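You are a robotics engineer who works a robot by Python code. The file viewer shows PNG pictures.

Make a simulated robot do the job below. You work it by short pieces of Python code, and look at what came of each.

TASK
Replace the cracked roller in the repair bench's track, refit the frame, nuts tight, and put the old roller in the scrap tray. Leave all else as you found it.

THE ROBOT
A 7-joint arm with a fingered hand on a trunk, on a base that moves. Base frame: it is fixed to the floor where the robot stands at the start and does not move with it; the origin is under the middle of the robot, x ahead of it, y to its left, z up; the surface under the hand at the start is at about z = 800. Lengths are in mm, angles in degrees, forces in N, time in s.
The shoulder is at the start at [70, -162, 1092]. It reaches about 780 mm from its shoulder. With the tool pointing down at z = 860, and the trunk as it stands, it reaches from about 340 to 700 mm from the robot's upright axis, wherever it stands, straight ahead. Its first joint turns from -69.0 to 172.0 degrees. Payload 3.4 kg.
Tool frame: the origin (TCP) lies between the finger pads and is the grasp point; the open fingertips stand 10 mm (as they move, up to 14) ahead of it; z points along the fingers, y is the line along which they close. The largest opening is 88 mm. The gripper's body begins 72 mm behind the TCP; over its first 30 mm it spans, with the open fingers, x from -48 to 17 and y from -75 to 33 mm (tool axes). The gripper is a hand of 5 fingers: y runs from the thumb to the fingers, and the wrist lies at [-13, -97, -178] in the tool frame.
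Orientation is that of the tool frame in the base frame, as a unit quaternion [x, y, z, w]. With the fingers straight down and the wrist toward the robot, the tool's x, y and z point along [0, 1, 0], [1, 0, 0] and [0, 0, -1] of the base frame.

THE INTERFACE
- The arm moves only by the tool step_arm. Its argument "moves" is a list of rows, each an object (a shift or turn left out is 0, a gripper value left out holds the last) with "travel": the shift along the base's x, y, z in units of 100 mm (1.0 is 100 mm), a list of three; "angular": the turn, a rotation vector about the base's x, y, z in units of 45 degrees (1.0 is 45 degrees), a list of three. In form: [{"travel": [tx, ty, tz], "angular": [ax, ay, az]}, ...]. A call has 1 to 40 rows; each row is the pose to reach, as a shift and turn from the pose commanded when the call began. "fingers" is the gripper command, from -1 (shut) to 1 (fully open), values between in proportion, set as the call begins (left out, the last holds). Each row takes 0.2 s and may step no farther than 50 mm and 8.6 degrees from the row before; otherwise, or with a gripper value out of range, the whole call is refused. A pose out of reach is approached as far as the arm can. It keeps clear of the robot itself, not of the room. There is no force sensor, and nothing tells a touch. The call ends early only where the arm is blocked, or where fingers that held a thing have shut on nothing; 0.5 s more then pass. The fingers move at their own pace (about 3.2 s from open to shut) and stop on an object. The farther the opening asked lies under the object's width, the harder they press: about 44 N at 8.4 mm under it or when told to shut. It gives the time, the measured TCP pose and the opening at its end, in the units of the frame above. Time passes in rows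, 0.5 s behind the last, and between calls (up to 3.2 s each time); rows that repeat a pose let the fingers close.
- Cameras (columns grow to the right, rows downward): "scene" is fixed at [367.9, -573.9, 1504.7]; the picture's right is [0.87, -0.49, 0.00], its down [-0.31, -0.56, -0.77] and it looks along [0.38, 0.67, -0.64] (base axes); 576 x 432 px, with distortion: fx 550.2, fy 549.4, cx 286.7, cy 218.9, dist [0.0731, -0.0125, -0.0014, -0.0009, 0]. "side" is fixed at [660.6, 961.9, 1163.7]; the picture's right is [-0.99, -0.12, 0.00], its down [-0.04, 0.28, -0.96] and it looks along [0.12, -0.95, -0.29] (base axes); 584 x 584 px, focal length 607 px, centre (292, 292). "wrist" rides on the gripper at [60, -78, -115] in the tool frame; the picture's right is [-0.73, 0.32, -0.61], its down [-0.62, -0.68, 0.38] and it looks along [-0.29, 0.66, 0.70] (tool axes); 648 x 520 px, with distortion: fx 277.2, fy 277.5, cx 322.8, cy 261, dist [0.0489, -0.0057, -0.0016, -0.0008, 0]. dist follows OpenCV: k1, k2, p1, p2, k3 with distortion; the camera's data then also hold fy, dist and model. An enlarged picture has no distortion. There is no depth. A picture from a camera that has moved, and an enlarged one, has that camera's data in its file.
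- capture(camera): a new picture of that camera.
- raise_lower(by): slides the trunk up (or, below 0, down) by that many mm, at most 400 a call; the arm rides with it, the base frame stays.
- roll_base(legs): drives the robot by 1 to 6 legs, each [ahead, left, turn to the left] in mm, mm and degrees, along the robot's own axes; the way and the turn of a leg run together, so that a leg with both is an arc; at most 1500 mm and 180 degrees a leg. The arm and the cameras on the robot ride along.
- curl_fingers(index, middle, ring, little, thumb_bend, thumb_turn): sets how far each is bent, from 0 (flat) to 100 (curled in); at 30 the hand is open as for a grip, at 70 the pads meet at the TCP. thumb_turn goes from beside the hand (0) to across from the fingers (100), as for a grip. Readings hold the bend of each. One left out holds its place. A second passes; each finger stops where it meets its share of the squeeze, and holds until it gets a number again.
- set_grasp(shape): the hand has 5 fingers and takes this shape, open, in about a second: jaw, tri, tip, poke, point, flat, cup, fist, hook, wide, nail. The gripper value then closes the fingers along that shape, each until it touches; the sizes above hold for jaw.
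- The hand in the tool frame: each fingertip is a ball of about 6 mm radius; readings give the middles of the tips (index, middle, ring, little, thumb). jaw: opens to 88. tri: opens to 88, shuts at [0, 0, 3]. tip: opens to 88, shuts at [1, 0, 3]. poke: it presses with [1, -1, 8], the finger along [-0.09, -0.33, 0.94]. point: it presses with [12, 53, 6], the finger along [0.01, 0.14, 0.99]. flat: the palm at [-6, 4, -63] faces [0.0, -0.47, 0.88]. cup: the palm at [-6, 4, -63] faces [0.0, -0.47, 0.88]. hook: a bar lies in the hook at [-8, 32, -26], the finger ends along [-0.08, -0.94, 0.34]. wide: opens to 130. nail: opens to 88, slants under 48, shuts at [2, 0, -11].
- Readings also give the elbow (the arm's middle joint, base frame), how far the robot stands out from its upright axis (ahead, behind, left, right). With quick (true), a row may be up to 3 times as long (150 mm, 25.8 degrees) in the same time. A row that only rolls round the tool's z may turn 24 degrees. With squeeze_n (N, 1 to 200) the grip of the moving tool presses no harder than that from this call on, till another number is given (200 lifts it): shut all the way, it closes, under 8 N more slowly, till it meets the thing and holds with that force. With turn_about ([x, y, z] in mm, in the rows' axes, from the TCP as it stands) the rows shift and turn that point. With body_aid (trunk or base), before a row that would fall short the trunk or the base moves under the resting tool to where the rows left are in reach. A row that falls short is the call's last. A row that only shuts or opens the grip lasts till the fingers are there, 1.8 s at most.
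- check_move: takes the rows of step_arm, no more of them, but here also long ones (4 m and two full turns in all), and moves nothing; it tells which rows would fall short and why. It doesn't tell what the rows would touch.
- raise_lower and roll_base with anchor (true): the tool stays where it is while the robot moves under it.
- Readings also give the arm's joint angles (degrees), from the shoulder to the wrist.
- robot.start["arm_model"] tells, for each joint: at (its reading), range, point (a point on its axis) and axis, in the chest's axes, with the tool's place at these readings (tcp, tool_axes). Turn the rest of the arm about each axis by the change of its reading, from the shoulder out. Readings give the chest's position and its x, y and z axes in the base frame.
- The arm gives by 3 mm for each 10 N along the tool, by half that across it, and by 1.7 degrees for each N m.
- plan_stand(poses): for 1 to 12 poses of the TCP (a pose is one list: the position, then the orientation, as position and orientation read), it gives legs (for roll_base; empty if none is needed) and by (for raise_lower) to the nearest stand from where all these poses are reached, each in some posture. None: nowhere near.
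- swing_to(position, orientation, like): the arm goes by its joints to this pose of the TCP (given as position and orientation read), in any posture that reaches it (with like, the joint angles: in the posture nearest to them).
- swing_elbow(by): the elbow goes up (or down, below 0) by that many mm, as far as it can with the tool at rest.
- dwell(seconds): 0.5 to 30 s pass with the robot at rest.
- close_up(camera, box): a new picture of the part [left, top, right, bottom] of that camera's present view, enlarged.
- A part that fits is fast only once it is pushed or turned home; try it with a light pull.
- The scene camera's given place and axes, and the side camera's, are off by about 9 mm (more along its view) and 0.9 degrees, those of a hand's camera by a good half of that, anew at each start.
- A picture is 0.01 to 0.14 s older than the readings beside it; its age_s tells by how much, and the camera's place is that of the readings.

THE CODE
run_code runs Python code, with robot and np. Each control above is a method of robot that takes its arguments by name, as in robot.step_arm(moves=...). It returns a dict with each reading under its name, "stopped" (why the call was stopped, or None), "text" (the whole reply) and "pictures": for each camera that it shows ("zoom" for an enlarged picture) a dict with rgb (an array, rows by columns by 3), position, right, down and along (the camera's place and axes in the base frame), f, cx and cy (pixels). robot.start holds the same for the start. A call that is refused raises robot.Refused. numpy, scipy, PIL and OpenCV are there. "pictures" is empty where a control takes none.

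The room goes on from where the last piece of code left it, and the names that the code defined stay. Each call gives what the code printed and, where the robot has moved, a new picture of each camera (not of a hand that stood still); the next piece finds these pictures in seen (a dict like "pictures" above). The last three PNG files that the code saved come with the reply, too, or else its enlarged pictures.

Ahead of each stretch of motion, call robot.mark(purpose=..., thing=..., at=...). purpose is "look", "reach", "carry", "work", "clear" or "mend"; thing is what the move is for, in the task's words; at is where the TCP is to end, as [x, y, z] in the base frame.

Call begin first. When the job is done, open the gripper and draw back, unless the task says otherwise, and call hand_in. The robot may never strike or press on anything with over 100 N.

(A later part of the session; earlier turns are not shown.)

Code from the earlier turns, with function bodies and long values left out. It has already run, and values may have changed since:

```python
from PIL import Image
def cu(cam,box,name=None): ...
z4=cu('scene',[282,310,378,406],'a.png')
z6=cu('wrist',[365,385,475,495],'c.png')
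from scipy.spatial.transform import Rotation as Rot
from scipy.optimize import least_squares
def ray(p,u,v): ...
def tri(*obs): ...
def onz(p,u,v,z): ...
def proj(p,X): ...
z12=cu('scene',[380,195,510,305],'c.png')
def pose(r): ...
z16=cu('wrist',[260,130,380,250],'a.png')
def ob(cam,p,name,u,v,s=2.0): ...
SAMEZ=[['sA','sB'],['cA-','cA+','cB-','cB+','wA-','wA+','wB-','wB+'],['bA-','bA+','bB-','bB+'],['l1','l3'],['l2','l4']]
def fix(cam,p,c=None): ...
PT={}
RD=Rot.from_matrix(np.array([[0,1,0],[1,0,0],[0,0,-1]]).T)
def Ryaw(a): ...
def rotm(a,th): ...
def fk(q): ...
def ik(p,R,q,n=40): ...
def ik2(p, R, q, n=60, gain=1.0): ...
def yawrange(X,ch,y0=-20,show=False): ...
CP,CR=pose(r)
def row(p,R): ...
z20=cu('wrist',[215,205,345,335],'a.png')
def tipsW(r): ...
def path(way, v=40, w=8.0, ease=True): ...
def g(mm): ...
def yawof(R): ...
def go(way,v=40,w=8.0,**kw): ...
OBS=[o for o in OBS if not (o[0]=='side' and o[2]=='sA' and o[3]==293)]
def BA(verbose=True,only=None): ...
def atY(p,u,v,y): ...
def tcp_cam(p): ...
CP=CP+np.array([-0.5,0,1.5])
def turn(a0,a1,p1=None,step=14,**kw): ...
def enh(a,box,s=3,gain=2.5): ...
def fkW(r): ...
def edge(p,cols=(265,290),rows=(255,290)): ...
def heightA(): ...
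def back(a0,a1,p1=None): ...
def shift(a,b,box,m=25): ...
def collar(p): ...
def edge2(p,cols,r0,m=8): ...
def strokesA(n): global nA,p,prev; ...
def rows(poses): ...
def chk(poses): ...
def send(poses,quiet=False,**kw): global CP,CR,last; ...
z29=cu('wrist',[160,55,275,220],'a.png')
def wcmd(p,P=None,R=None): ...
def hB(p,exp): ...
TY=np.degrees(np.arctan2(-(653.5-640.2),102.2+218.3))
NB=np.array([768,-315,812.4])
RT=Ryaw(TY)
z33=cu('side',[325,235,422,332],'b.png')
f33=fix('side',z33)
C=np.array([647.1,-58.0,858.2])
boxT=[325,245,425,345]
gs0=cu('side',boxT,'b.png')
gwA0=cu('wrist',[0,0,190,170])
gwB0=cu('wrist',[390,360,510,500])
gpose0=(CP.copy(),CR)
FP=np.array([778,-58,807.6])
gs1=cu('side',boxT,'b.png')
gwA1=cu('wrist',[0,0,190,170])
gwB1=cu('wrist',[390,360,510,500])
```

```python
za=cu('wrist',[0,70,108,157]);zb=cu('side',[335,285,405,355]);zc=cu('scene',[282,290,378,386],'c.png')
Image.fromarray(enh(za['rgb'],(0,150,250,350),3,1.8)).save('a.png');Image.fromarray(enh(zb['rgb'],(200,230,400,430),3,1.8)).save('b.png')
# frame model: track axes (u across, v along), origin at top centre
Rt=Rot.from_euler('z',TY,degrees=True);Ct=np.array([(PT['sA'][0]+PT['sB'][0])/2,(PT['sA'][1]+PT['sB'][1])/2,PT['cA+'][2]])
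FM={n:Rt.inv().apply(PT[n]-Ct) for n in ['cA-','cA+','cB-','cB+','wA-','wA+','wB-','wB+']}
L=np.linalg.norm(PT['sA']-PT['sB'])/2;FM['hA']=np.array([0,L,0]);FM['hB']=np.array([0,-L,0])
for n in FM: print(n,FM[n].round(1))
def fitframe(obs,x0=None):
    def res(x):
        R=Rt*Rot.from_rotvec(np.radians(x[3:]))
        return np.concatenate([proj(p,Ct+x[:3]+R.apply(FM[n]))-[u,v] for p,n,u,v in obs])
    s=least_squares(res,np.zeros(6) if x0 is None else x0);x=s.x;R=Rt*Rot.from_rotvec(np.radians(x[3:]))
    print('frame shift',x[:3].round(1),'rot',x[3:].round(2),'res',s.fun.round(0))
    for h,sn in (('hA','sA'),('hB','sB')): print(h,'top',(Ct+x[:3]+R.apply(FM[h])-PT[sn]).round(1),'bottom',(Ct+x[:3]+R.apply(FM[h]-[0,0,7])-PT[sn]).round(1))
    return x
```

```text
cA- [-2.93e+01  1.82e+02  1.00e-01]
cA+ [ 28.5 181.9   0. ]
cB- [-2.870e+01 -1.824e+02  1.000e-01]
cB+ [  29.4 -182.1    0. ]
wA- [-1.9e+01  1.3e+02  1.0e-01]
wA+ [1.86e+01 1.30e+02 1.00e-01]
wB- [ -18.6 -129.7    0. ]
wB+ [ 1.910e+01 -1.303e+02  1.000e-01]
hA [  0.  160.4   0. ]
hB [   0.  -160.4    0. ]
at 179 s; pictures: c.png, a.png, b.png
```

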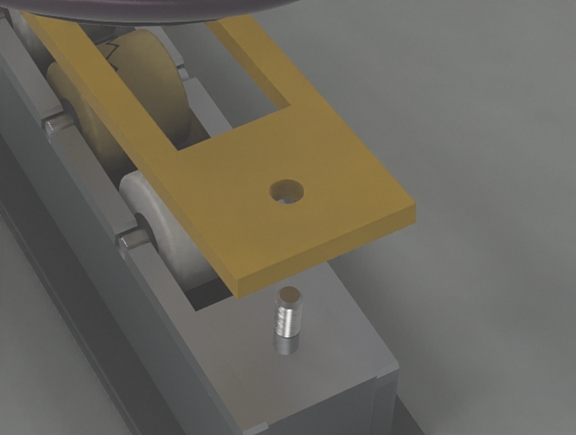

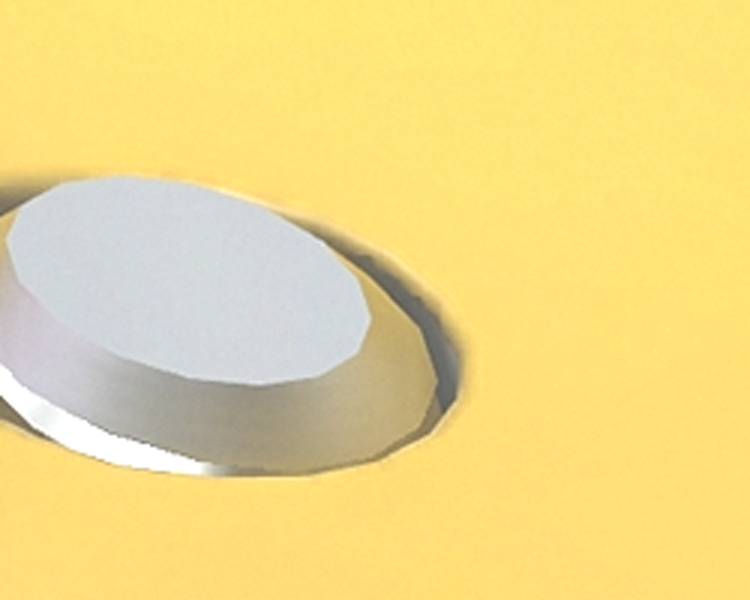

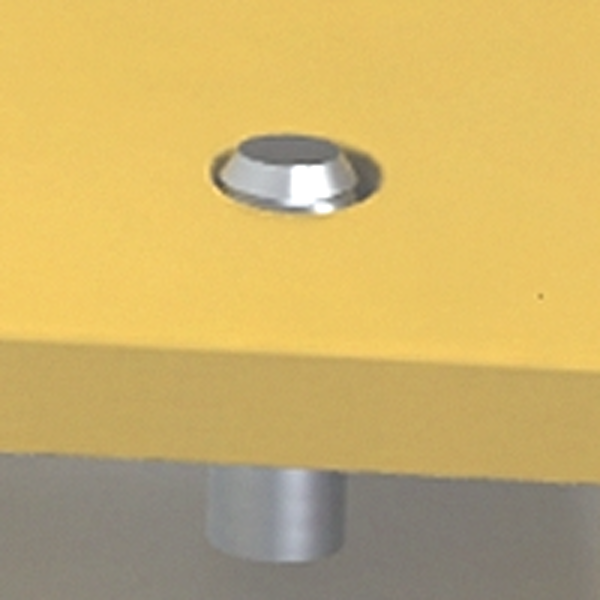

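```python
fs=fix('side',gs1);fc=fix('scene',zc);fwA=wcmd(gwA1);fwB=wcmd(gwB1)
x=fitframe([(fs,'cA+',145,471),(fs,'cA-',382,483),(fs,'wA+',203,379),(fs,'wA-',348,386),(fs,'hA',267,435),
 (fc,'cB-',238,282),(fc,'cB+',416,204),(fc,'wB-',177,151),(fc,'wB+',290,104),(fc,'hB',286,191),
 (fwA,'cA+',110,196),(fwA,'wA+',361,430),(fwA,'hA',52,346),(fwB,'wB-',466,382)])
# same fit before the lift, for the bias of the method
fs=fix('side',gs0);fwA=wcmd(gwA0,*gpose0);fwB=wcmd(gwB0,*gpose0);fc=fix('scene',z4)
x=fitframe([(fs,'cA+',144,515),(fs,'cA-',380,528),(fs,'wA+',199,448),(fs,'wA-',344,456),(fs,'hA',266,491),
 (fc,'cB-',239,333),(fc,'cB+',408,256),
 (fwA,'cA+',79,26),(fwA,'wA+',371,341),(fwA,'wA-',111,447),(fwB,'wB-',363,372)])
```

```text
frame shift [-0.9  0.9 40. ] rot [-8.73 -0.62 -0.46] res [-3. -8. -4. -4. -5. -7. -4. -5. -4. -4. -3. -4.  0. -5.  0. -3.  1. -1.
  0. -1. -5.  6. -3.  5. -1.  6. -7.  2.]
hA top [ 0.6 -1.  -0.6] bottom [ 0.6 -2.1 -7.6]
hB top [-2.5  2.8 48.1] bottom [-2.4  1.8 41.2]
frame shift [-0.4 -0.1  2.6] rot [-0.53 -0.45 -0.26] res [-3. -6. -3. -4. -4. -6. -3. -5. -5. -4. -4. -5. -1. -7. -3.  6. -4.  3.
 -1.  5. -5. -0.]
hA top [  0.5  -0.1 -15.2] bottom [  0.6  -0.2 -22.2]
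hB top [ -1.3  -0.  -12.2] bottom [ -1.3  -0.1 -19.2]
at 179 s; pictures: none, as the robot has not moved
```

```python
ux=Rt.apply([1,0,0]);uy=Rt.apply([0,1,0]);uz=np.array([0,0,1.])
def Rroll(a,R=None): return Rot.from_rotvec(ux*np.radians(a))*(RT if R is None else R)
robot.mark(purpose='mend',thing='frame',at=list(C+[0,0,42]))
r=send([(C+uy*dy+uz*dz,Rroll(a)) for dy,dz,a in [(1.2,36.5,0.7),(1.5,35,1.7),(1.3,35,2.8),(1.0,35.5,3.9),(0.8,36.5,5.0),(0.6,39,6),(0.5,42,7)]])
gs2=cu('side',boxT,'b.png');zc=cu('scene',[282,290,378,386],'c.png');gwA2=cu('wrist',[0,0,190,170],'a.png')
```

```text
t 180.6 P [646.9 -56.8 899.7] err [-0.2  0.7 -0.5] yaw -2.4 rerr [0.2 0.1 0. ] gap 48.2 tips [[6.8, 32.1, 3.9], [-8.0, 31.9, 2.4], [-0.7, -32.8, 1.5]]
at 181 s; pictures: scene, wrist, side, b.png, c.png, a.png
```

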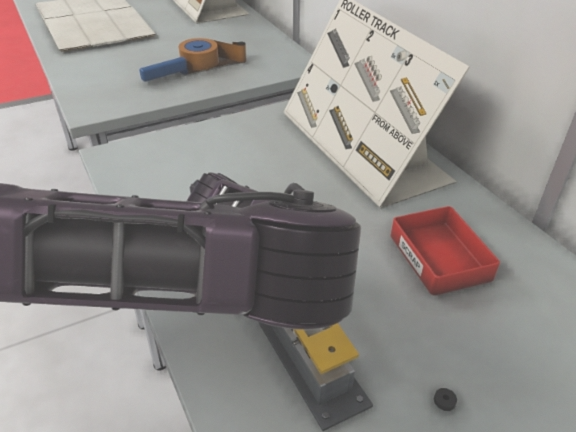

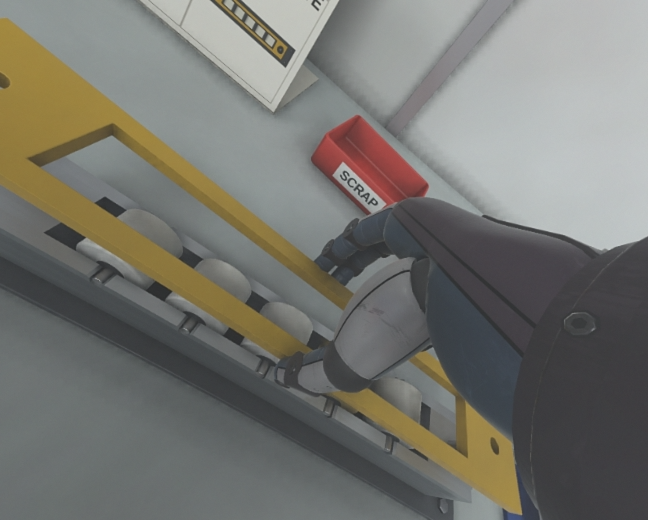

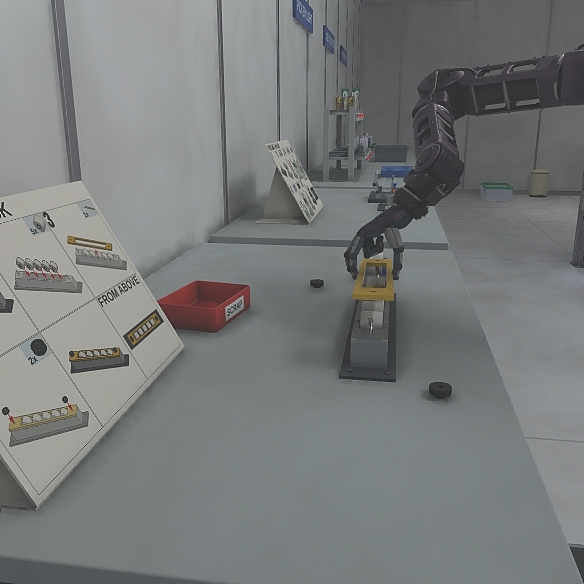

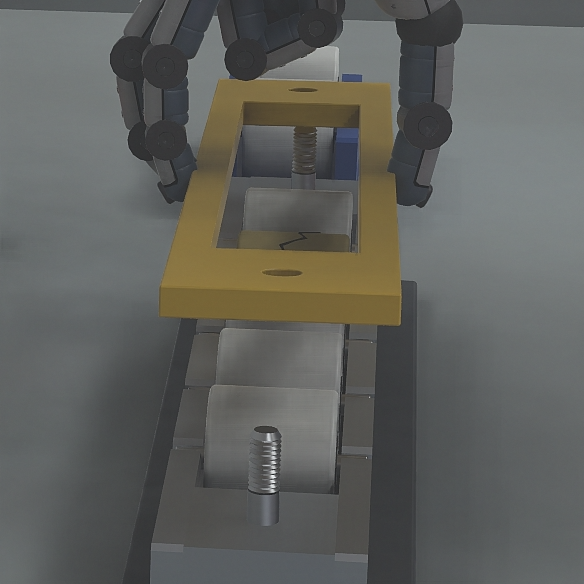

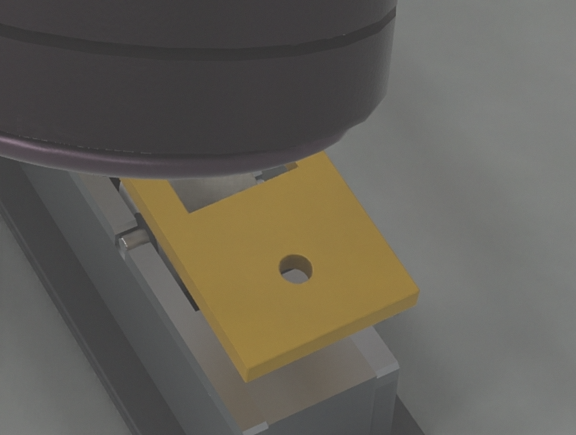

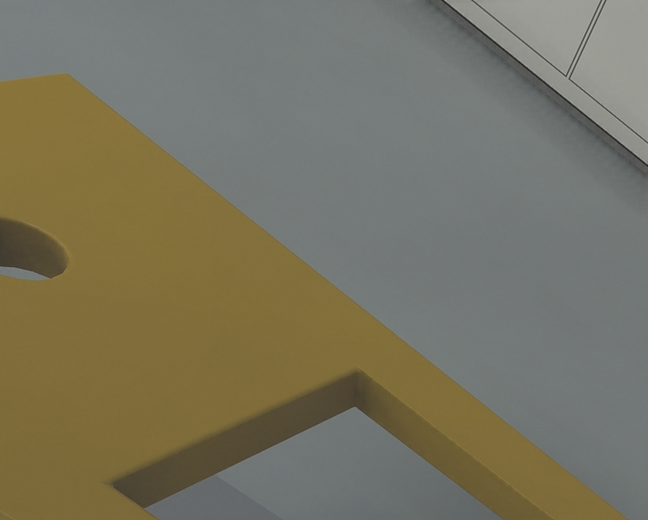

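```python
fs=fix('side',gs2);fc=fix('scene',zc);fwA=wcmd(gwA2)
x=fitframe([(fs,'cA+',160,288),(fs,'cA-',401,294),(fs,'wA+',217,248),(fs,'wA-',361,253),(fs,'hA',282,272),(fs,'cB+',218,80),(fs,'cB-',391,84),(fs,'hB',303,90),
 (fc,'cB-',248,369),(fc,'cB+',419,290),(fc,'wB-',190,212),(fc,'hB',295,269)])
print(gs2['age_s'])
g3=cu('side',boxT);print(shift(gs2,g3,(170,250,400,330)))
```

```text
frame shift [-0.9 -0.6 42.6] rot [5.14 0.7  0.78] res [ 2. -1.  2. -0. -5.  0. -1. -0.  0.  1. -0. -0. -1. -1.  1.  1.  0.  0.
  0. -0. -2.  0. -0.  1.]
hA top [-2.8 -1.2 40.7] bottom [-2.9 -0.6 33.7]
hB top [ 1. -0. 12.] bottom [1.  0.6 5. ]
0.042
(np.float64(-0.01964152231812477), np.float64(0.01305460836738348), np.float32(0.9964209))
at 181 s; pictures: 254_zoom.png
```

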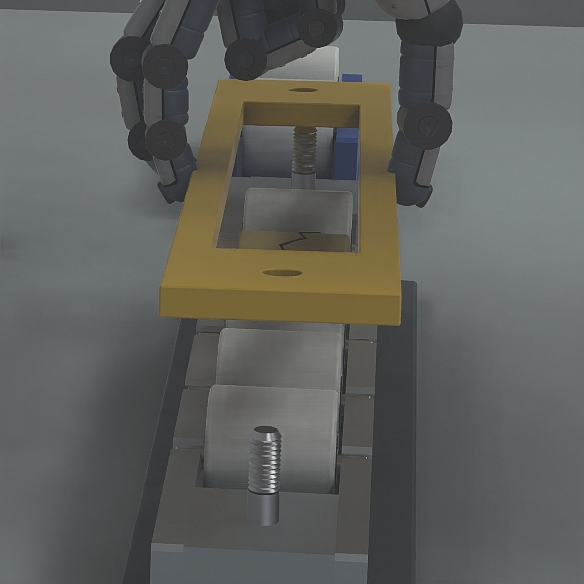

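```python
FP=np.array([778,-58,807.8]);RF=Rroll(1.8)
robot.mark(purpose='carry',thing='frame',at=list(FP))
ps=[(C+[0,0,45],Rroll(5.5)),(C+[4,0,48],Rroll(4))]
cp,cr=CP,CR;CP,CR=ps[-1]
ps+=path([(C+[30,0,50],RF),(FP+[-25,0,95],RF),(FP+[0,0,60],RF),(FP+[0,0,12],RF)],v=22);CP,CR=cp,cr
r=send(ps)
boxF=[235,260,355,380]
gs3=cu('side',boxF,'b.png');zc=cu('scene',[290,180,460,400],'c.png')
```

```text
t 183.4 P [776.5 -56.  820.5] err [-1.5  2.   0.7] yaw -2.4 rerr [-0.1 -0.  -0.1] gap 48.0 tips [[6.8, 32.1, 3.9], [-8.0, 31.9, 2.4], [-0.1, -33.0, 2.8]]
at 183 s; pictures: scene, wrist, side, b.png, c.png
```

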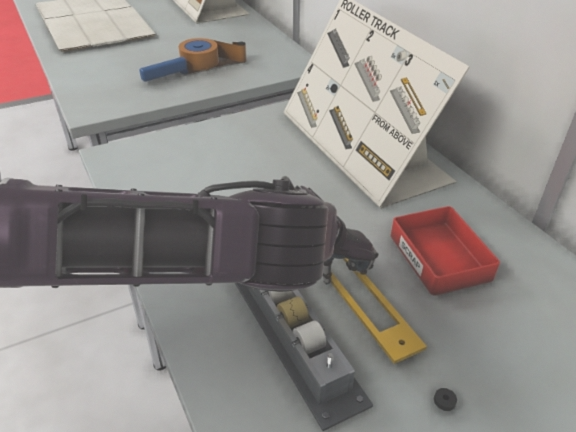

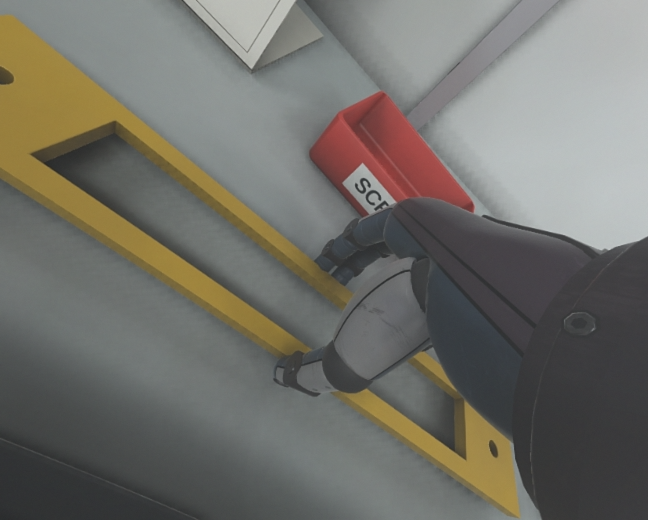

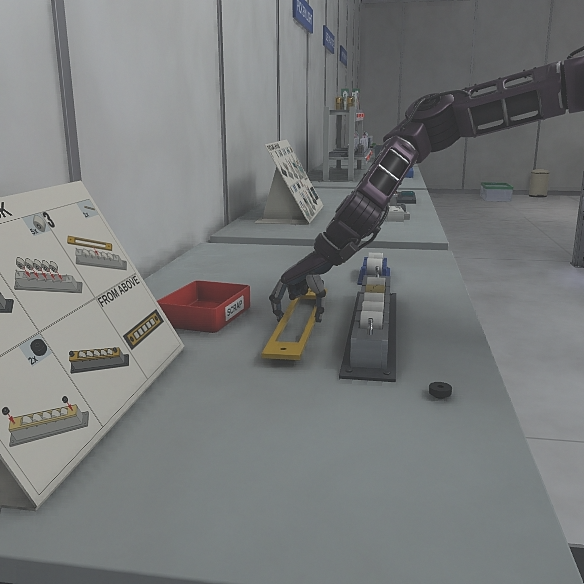

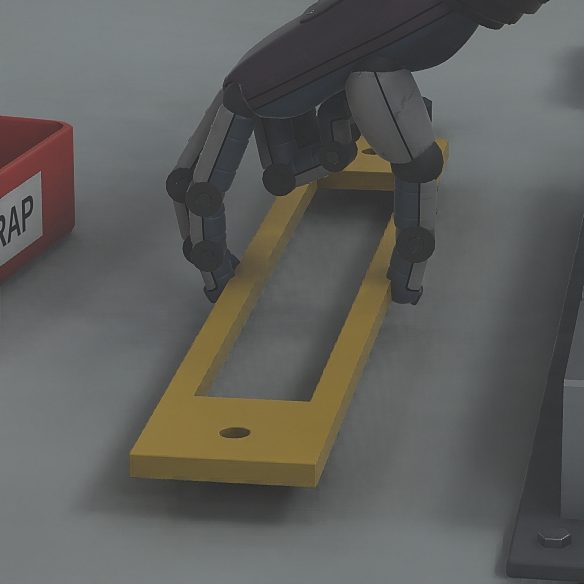

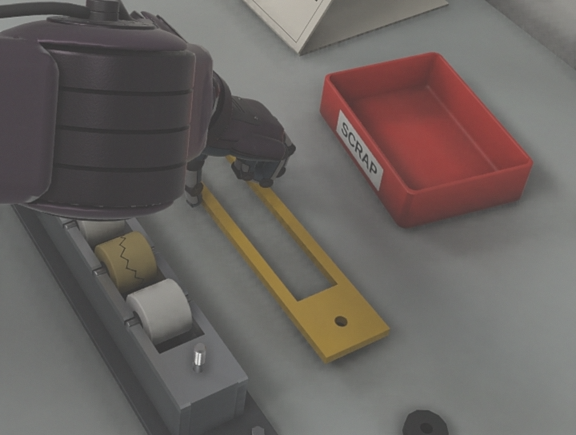

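```python
r=go([(FP,Rroll(1.0))],v=5)
gs4=cu('side',[250,275,347,372])
robot.mark(purpose='clear',thing='frame',at=list(FP+[0,0,60]))
r=send([(CP,CR)],fingers=g(68))
gs5=cu('side',[250,275,347,372]);gw5=robot.capture(camera='wrist')['pictures']['wrist'];gpose5=(CP.copy(),CR)
Image.fromarray(np.vstack([enh(z['rgb'],(100,170,470,320),2.5,1.7) for z in (gs4,gs5)])).save('a.png')
z35=cu('scene',[255,280,351,352],'b.png');z36=cu('side',[335,245,415,345],'c.png')
```

```text
t 184.7 P [777.1 -55.5 808.6] err [-0.9  2.5  0.8] yaw -2.4 rerr [ 0.  -0.5  0. ] gap 47.7 tips [[7.0, 31.8, 3.6], [-7.5, 31.4, 3.2], [-0.1, -33.0, 2.8]]
t 186.1 P [777.6 -56.  808.7] err [-0.4  2.   0.9] yaw -2.6 rerr [-0.1 -0.5 -0.2] gap 72.8 tips [[6.8, 38.0, 4.7], [-7.0, 43.7, 3.1], [-0.3, -39.2, 2.9]]
at 186 s; pictures: scene, wrist, side, a.png, b.png, c.png
```

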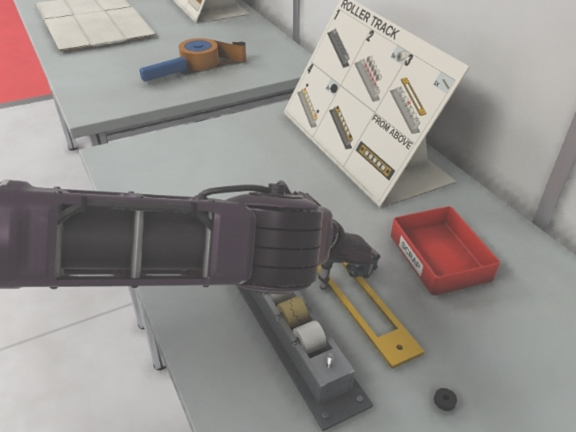

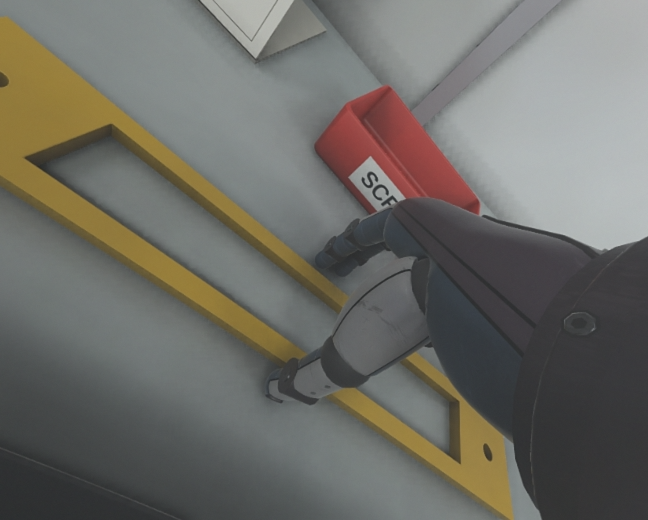

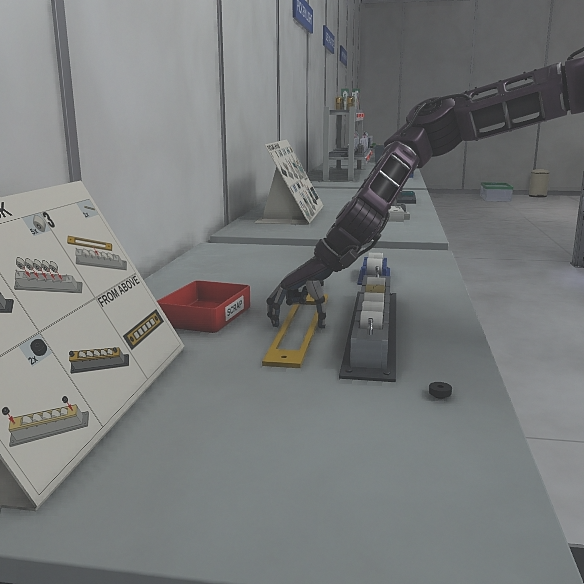

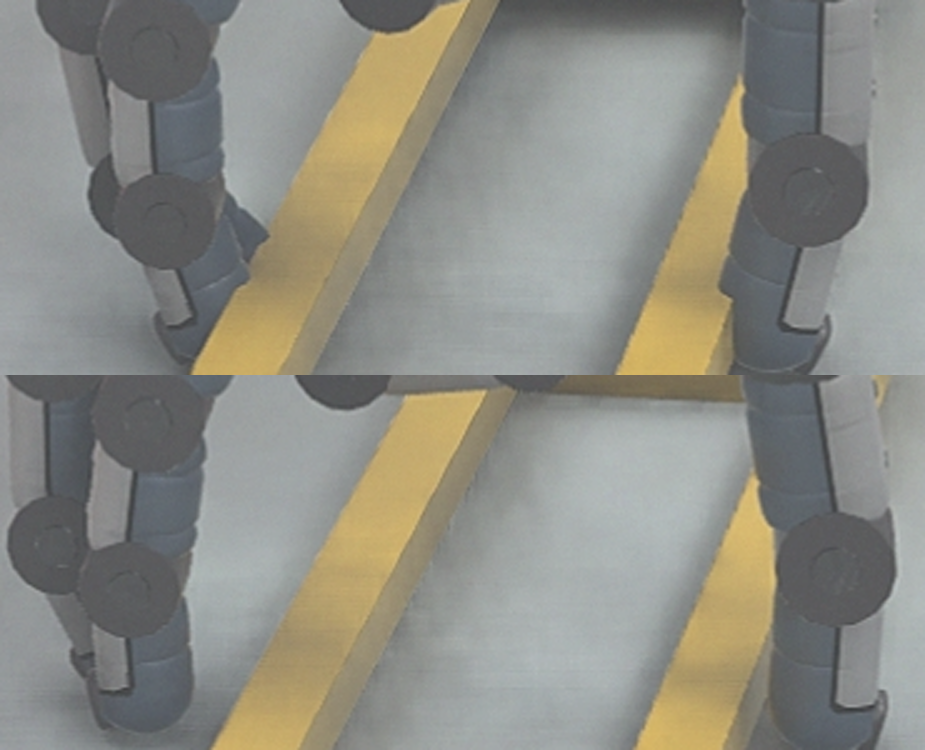

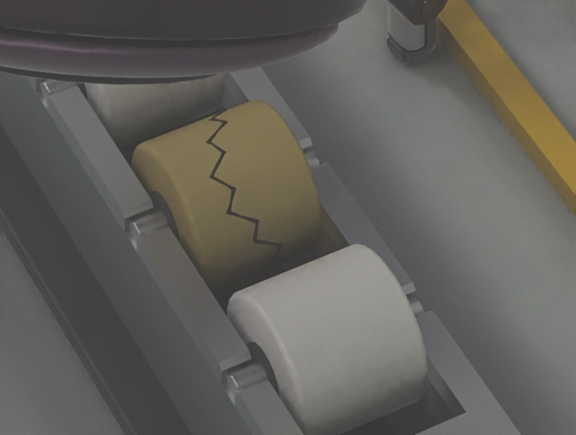

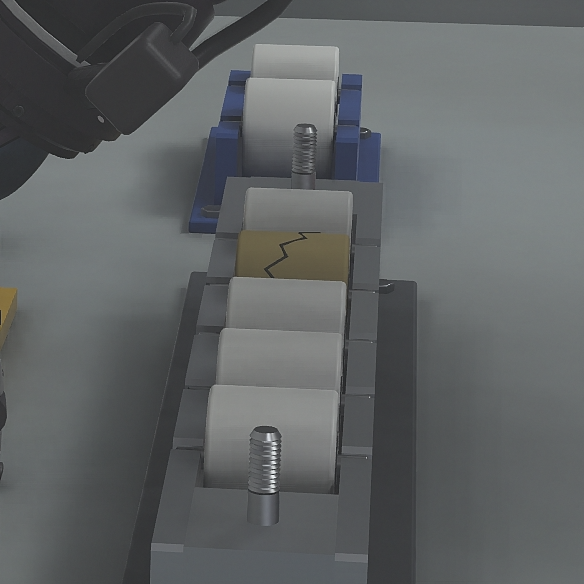

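```python
np.set_printoptions(suppress=True)
f35=fix('scene',z35);f36=fix('side',z36)
def tr(X): return Rt.inv().apply(np.array(X)-np.r_[Ct[:2],0]).round(1)
for uv in [(125,219),(137,238),(315,147),(326,163),(221,362),(418,290),(431,309),(466,411),(38,80),(48,96)]: print(uv,tr(onz(f35,*uv,850.6)))
for uv,v in [((272,387),104),((280,329),52),((287,279),0),((293,232),-52),((298,189),-104)]:
    print('top',tr(atY(f36,*uv,Ct[1]+v-6)))
print('cracked l/r',tr(atY(f36,237,262,-110)),tr(atY(f36,349,268,-110)))
print('r1 l/r',tr(atY(f36,205,440,46)),tr(atY(f36,337,445,46)))
print('walls',tr(onz(f36,172,448,850.6)),tr(onz(f36,199,449,850.6)),tr(onz(f36,342,454,850.6)),tr(onz(f36,372,456,850.6)))
# rack
for n,u,v in [('rb+',236,420),('rb-',419,462),('rw+o',263,320),('rw+i',294,328),('rw-i',433,368),('rw-o',455,374),('ra1+',259,256),('ra2+',253,96),('rf+o',249,30)]: ob('wrist',z29,n,u,v,3)
for n,u,v in [('rb+',215,118),('rb-',189,266),('rw+o',289,131),('rw+i',287,149),('rw-o',266,286),('rw-i',270,263)]: ob('wrist',z6,n,u,v,3)
ob('side',z36,'rw-o',358,139,3);ob('side',z36,'rw+o',217,136,4);ob('side',z36,'rf+o',230,71,3)
SAMEZ[2]+=['rb+','rb-'];SAMEZ.append(['rw+o','rw+i','rw-i','rw-o','rf+o'])
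OBS=[o for o in OBS if o[2] not in ('ra1+','ra2+')]
BA(only=['sA','sB','rb+','rb-','rw+o','rw+i','rw-i','rw-o','rf+o'])
f29=fix('wrist',z29);f6=fix('wrist',z6);zw=PT['rw+o'][2]
print('slots+',[onz(f29,*uv,zw) for uv in [(259,262),(258,233),(253,100),(252,77)]],'slots-',[onz(f29,*uv,zw) for uv in [(448,323),(445,302),(428,176),(425,155)]])
print('axle ends',onz(f29,259,256,zw-4),onz(f6,311,320,zw-4),onz(f29,253,96,zw-4),onz(f6,416,401,zw-4))
print('tops',atY(f36,291,79,-392),atY(f36,296,45,-452),'l/r',atY(f36,244,120,-385),atY(f36,335,120,-385))
```

```text
(125, 219) [-27.3 -50.3 850.6]
(137, 238) [-27.3 -57.  850.6]
(315, 147) [ 26.  -51.  850.6]
(326, 163) [ 26.  -57.  850.6]
(221, 362) [-26.1 -99.7 850.6]
(418, 290) [  26.5 -102.3  850.6]
(431, 309) [  26.5 -108.7  850.6]
(466, 411) [  18.7 -138.2  850.6]
(38, 80) [-27.    1.2 850.6]
(48, 96) [-27.   -5.  850.6]
top [  0.5  98.1 865.2]
top [  0.4  46.1 865.6]
top [  0.3  -6.  865.1]
top [  0.5 -58.  865.2]
top [   0.7 -110.   865.2]
cracked l/r [ 17.1 -51.7 856.5] [-17.2 -53.1 855.8]
r1 l/r [ 17.6 104.4 851.4] [-17.4 103.  851.5]
walls [ 26.  110.  850.6] [ 18.8 109.6 850.6] [-18.9 107.6 850.6] [-26.8 108.  850.6]
scene [ 1.5   9.97  7.11 -0.85  0.25 -0.09] [2.26 2.75 2.21 0.17 0.14 0.13]
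side [-0.16 -0.94  9.77  0.33 -0.11  0.11] [1.95 1.17 2.51 0.07 0.11 0.12]
wrist [ 4.04  0.72 -5.71  0.66 -0.1  -0.01] [0.58 0.63 0.77 0.13 0.13 0.1 ]
rb+ [ 671.5 -353.1  808.5] [1.  1.4 0.7]
rb- [ 619.4 -351.2  808.5] [1.1 1.4 0.7]
rf+o [ 667.4 -472.9  833.7] [1.2 2.5 0.9]
rw+i [ 664.1 -365.4  833.7] [1.  1.5 0.9]
rw+o [ 671.3 -365.6  833.7] [0.9 1.5 0.9]
rw-i [ 625.8 -364.   833.7] [1.  1.5 0.9]
rw-o [ 618.6 -363.9  833.7] [0.9 1.5 0.9]
sA [653.6 102.6 874.1] [0.4 0.5 0.6]
sB [ 640.7 -217.9  874. ] [0.6 0.7 0.6]
slots+ [array([ 670.7, -384.6,  833.7]), array([ 670.3, -394.6,  833.7]), array([ 668.1, -444.3,  833.7]), array([ 667.7, -453.6,  833.7])] slots- [array([ 617.5, -383.5,  833.7]), array([ 617.2, -391.4,  833.7]), array([ 615.1, -442.8,  833.7]), array([ 614.8, -452. ,  833.7])]
axle ends [ 669.1 -390.9  829.7] [ 618.7 -393.2  829.7] [ 666.4 -451.4  829.7] [ 616.1 -453.9  829.7]
tops [ 643.7 -392.   849.4] [ 641.4 -452.   849.5] l/r [ 661.2 -385.   834.4] [ 626.5 -385.   835.4]
at 186 s; pictures: none, as the robot has not moved
```

```python
K=np.r_[(np.array([647.1,-58.0,0])-52*uy)[:2],861.5];print(K)
robot.mark(purpose='reach',thing='cracked roller',at=list(K))
r=go([(FP+[0,0,30],RT)],v=30,quiet=True)
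r=go([(FP+[-10,-5,85],RT),(K+[40,10,40],RT),(K+[0,0,22],RT)],v=35,fingers=g(50))
z37=cu('wrist',[200,230,400,420],'a.png');z38=cu('side',[325,235,422,332],'b.png');p37=(CP.copy(),CR)
f38=fix('side',z38)
```

```text
[ 644.94397728 -109.95528429  861.5       ]
t 188.8 P [ 646.8 -110.1  882.8] err [ 1.9 -0.1 -0.7] yaw -2.4 rerr [ 0.1 -0.1 -0.1] gap 49.8 tips [[7.3, 31.4, 2.9], [-6.9, 31.3, 2.9], [-0.6, -31.3, 3.4]]
at 189 s; pictures: scene, wrist, side, a.png, b.png
```

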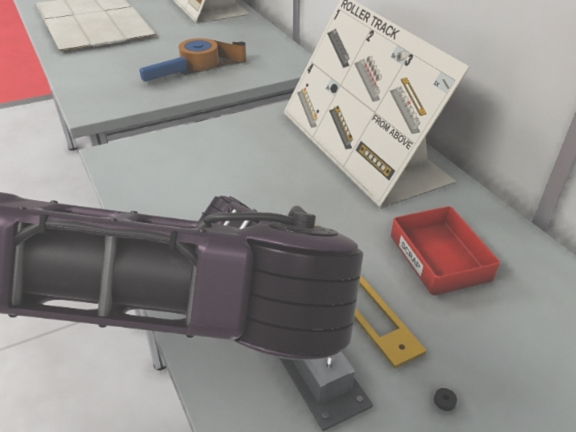

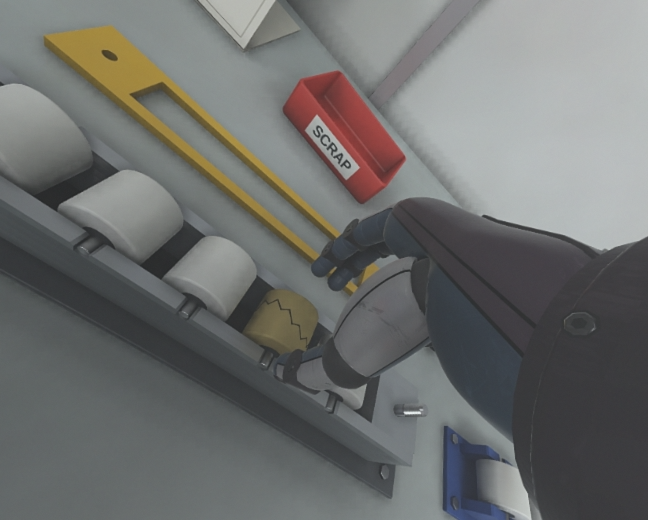

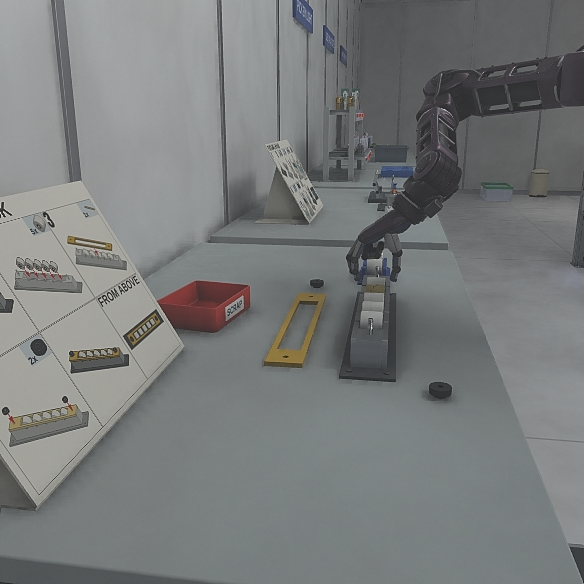

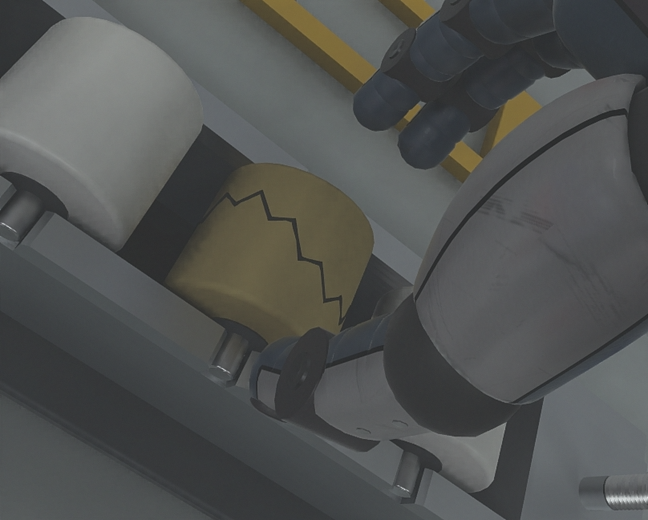

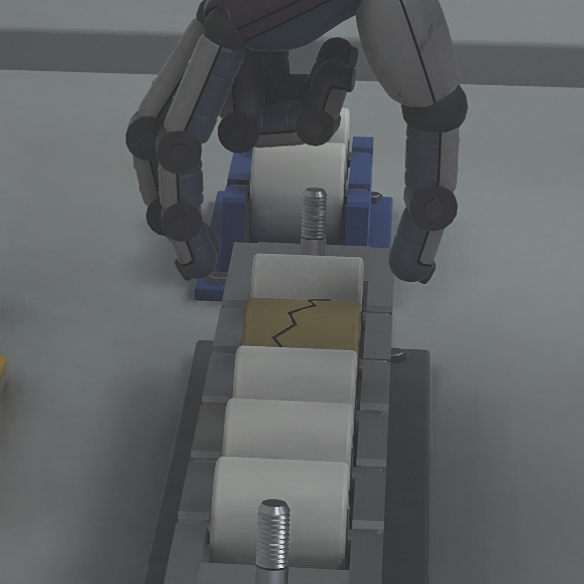

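```python
def onU(p,u,v,U,O=None):
    O=np.r_[Ct[:2],0] if O is None else O
    o,d=ray(p,u,v);return o+d*((U-(o-O)@ux)/(d@ux))
for f_ in (wcmd(z37),fix('wrist',z37)):
    print([tr(onU(f_,u,v,-25)) for u,v in [(6,231),(221,372),(402,492)]])
r=go([(K,RT)],v=12,fingers=g(46))
kw0=cu('wrist',[220,240,380,400]);ks0=cu('side',[325,235,422,332]);kp0=(CP.copy(),CR)
r=send([(CP,CR)],fingers=-1,squeeze_n=14)
kw1=cu('wrist',[220,240,380,400],'a.png');ks1=cu('side',[325,235,422,332],'b.png')
```

```text
[array([-25. ,  -0.5, 846.5]), array([-25. , -52.9, 847.3]), array([ -25. , -106.1,  847.4])]
[array([-25. ,   0.3, 846.3]), array([-25. , -51.9, 846.7]), array([ -25. , -105.1,  846.4])]
t 189.8 P [ 645. -110.  860.] err [ 0.1 -0.  -1.5] yaw -2.4 rerr [ 0.1  0.1 -0.1] gap 44.5 tips [[6.8, 29.3, 3.2], [-6.5, 28.6, 3.9], [-0.3, -28.6, 3.5]]
t 191.4 P [ 645.2 -110.2  860. ] err [ 0.3 -0.2 -1.5] yaw -2.4 rerr [ 0.1  0.1 -0.1] gap 28.7 tips [[7.4, 19.3, 2.8], [-8.6, 19.5, 3.4], [-0.3, -21.5, 2.3]]
at 191 s; pictures: scene, wrist, side, a.png, b.png
```

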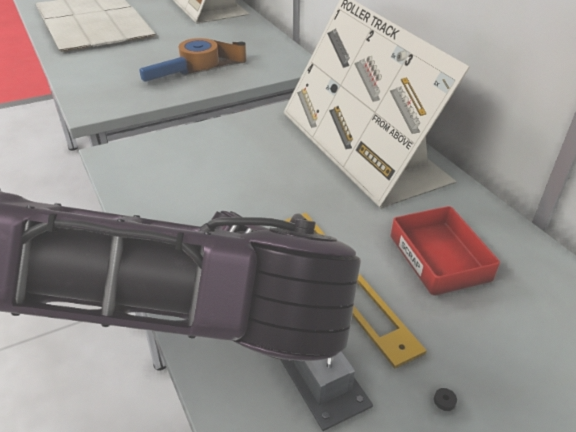

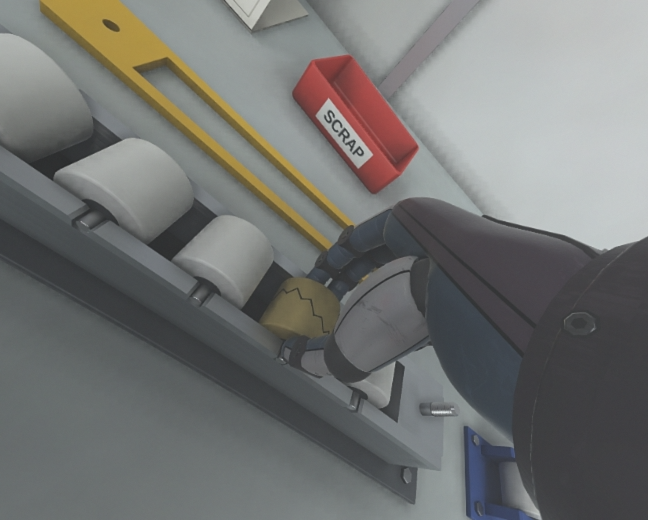

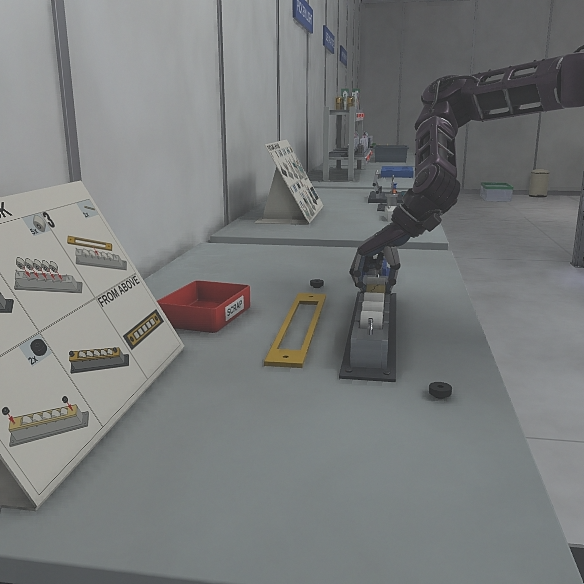

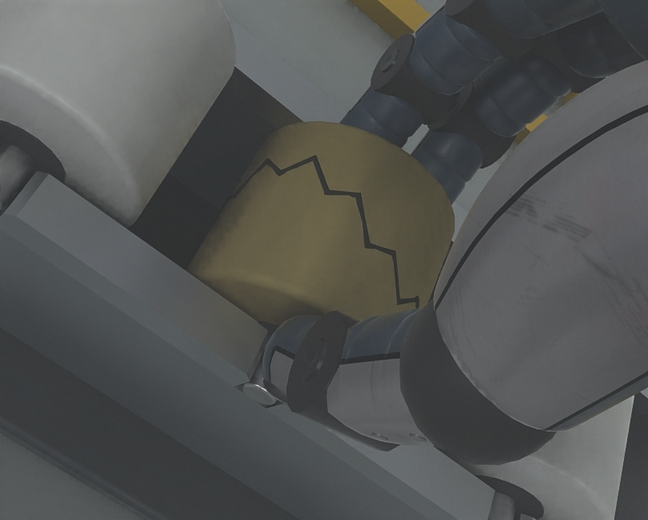

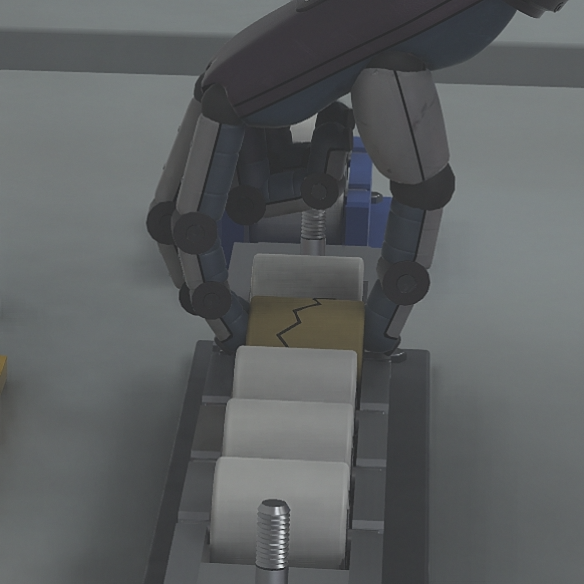

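```python
def Rtilt(a,yaw): return Rot.from_euler('z',yaw,degrees=True)*Rot.from_euler('y',-a,degrees=True)*RD
TR=np.array([951,-113,960.]);RTR=Rtilt(18,-4)
print(tri((fix('scene',z12),290,112),(fix('wrist',z20),397,130),(fix('wrist',z16),367,262)))
way=[(K+[30,0,75],RT),(K+[150,0,98],Rtilt(8,-3)),(TR,RTR)]
c=chk([(K+[0,0,45],RT)]+way);print(c)
robot.mark(purpose='carry',thing='cracked roller',at=[951,-113,843])
r=send([(K+[0.5,0,dz],RT) for dz in (3,8,16,26,37,46)])
kw2=cu('wrist',[220,240,380,400],'a.png');ks2=cu('side',[325,225,422,322],'b.png');kp2=(CP.copy(),CR)
kw2b=cu('wrist',[170,250,330,410],'c.png')
```

```text
(array([1022.6,  -33.9,  807.6]), [0.2, 0.7, 0.9])
every row is in reach
t 193.0 P [ 646.4 -110.1  905.5] err [ 1.  -0.1 -2. ] yaw -2.4 rerr [ 0.1  0.1 -0.1] gap 27.8 tips [[7.4, 19.3, 2.8], [-7.3, 18.9, 2.7], [-0.3, -21.5, 2.3]]
at 193 s; pictures: scene, wrist, side, a.png, b.png, c.png
```

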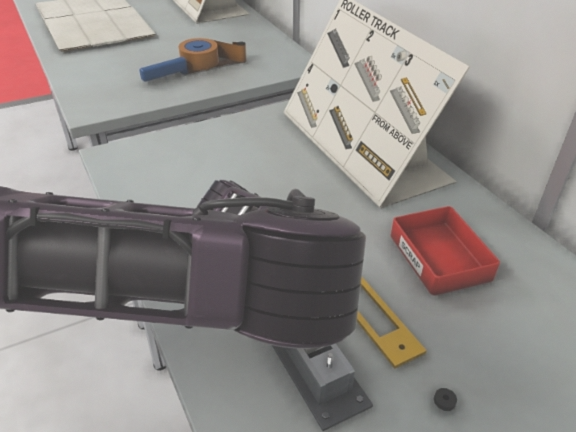

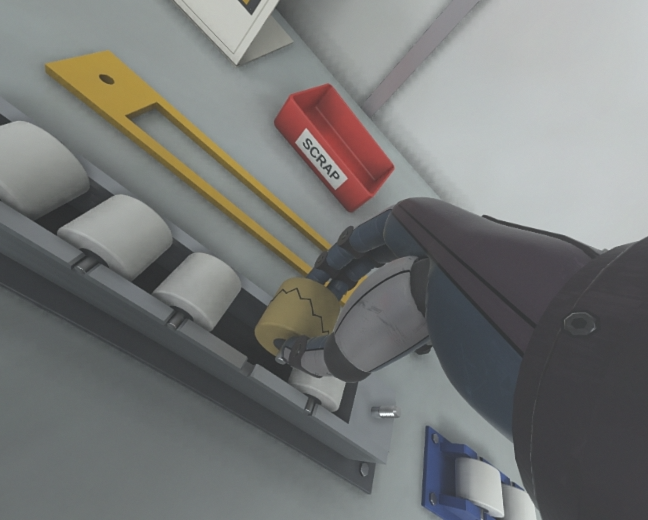

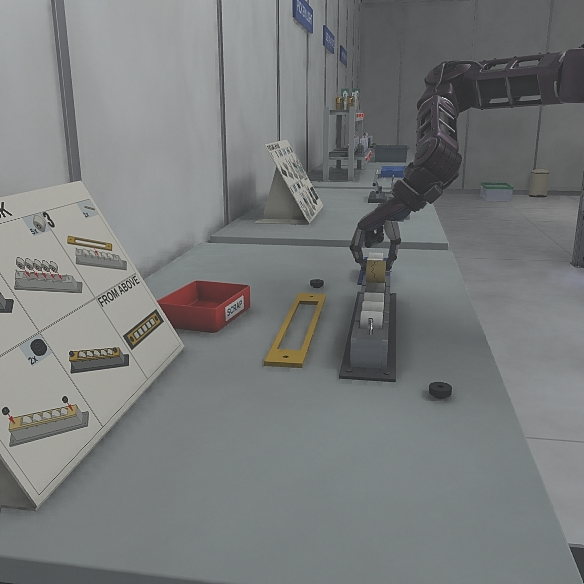

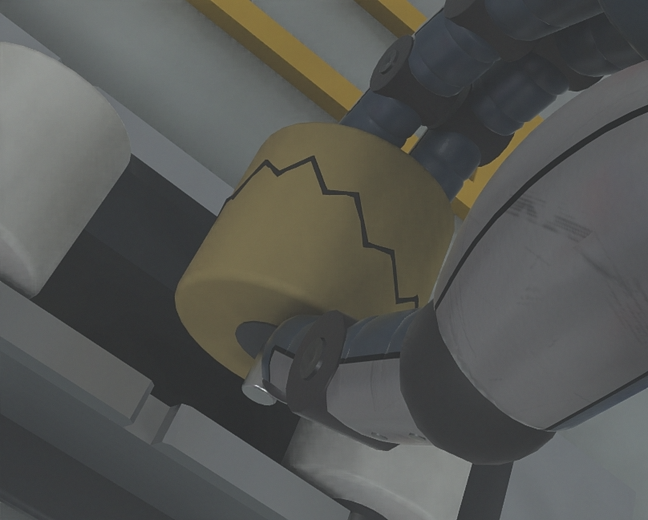

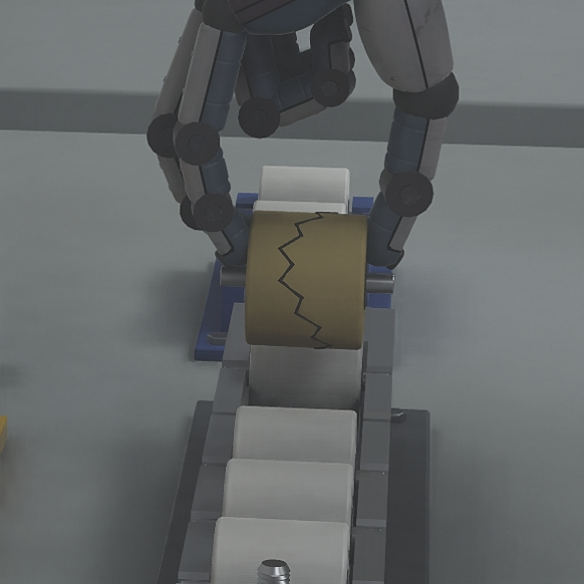

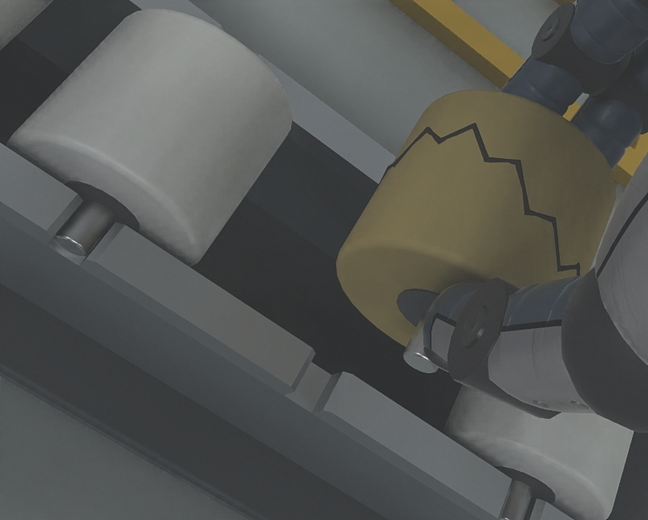

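```python
z39=cu('wrist',[410,415,530,520],'c.png')
r=go(way,v=40);print(r['joint angles'],r['chest position'],r['trunk travel left (down, up)'])
rb=r
r=robot.raise_lower(by=-100);print(r['text'])
za=cu('scene',[380,195,510,305],'a.png');zb=cu('side',[150,235,280,345],'b.png')
```

```text
t 196.3 P [ 951.2 -111.5  959.4] err [ 0.2  1.5 -0.6] yaw -4.2 rerr [ 0.  -0.1 -0.2] gap 26.9 tips [[7.4, 19.3, 2.8], [-7.0, 18.5, 5.2], [-0.3, -21.5, 2.3]]
[84.5, 8.9, -116.6, 34.5, -122.1, 28.4, -115.0] [188.7, -0.9, 1219.9] [-706.0, 234.0]
t: 198.2
position: [952.0, -112.6, 859.9]
orientation: [0.723, 0.672, 0.108, 0.116]
finger_gap: 27.1
shape: tri
bend: [58.0, 58.0, 100.0, 100.0, 56.0, 100.0]
fingertips: [[7.4, 19.3, 2.8], [-7.0, 18.5, 5.2], [-20.6, -4.1, -55.3], [-31.1, -4.4, -59.3], [0.7, -22.1, 1.8]]
joint angles: [85.0, 8.7, -118.1, 34.6, -121.3, 28.0, -114.3]
elbow: [563.4, -186.6, 1080.4]
trunk travel left (down, up): [-606.0, 334.0]
robot x, y, heading: [185.7, -0.0, -0.5]
stands out: [805.0, 261.0, 261.0, 261.0]
chest position: [187.4, -1.7, 1119.7]
chest axes: [[1.0, -0.0055, -0.0014], [0.0055, 1.0, 0.001], [0.0014, -0.001, 1.0]]
at 198 s; pictures: scene, wrist, side, c.png, a.png, b.png
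```

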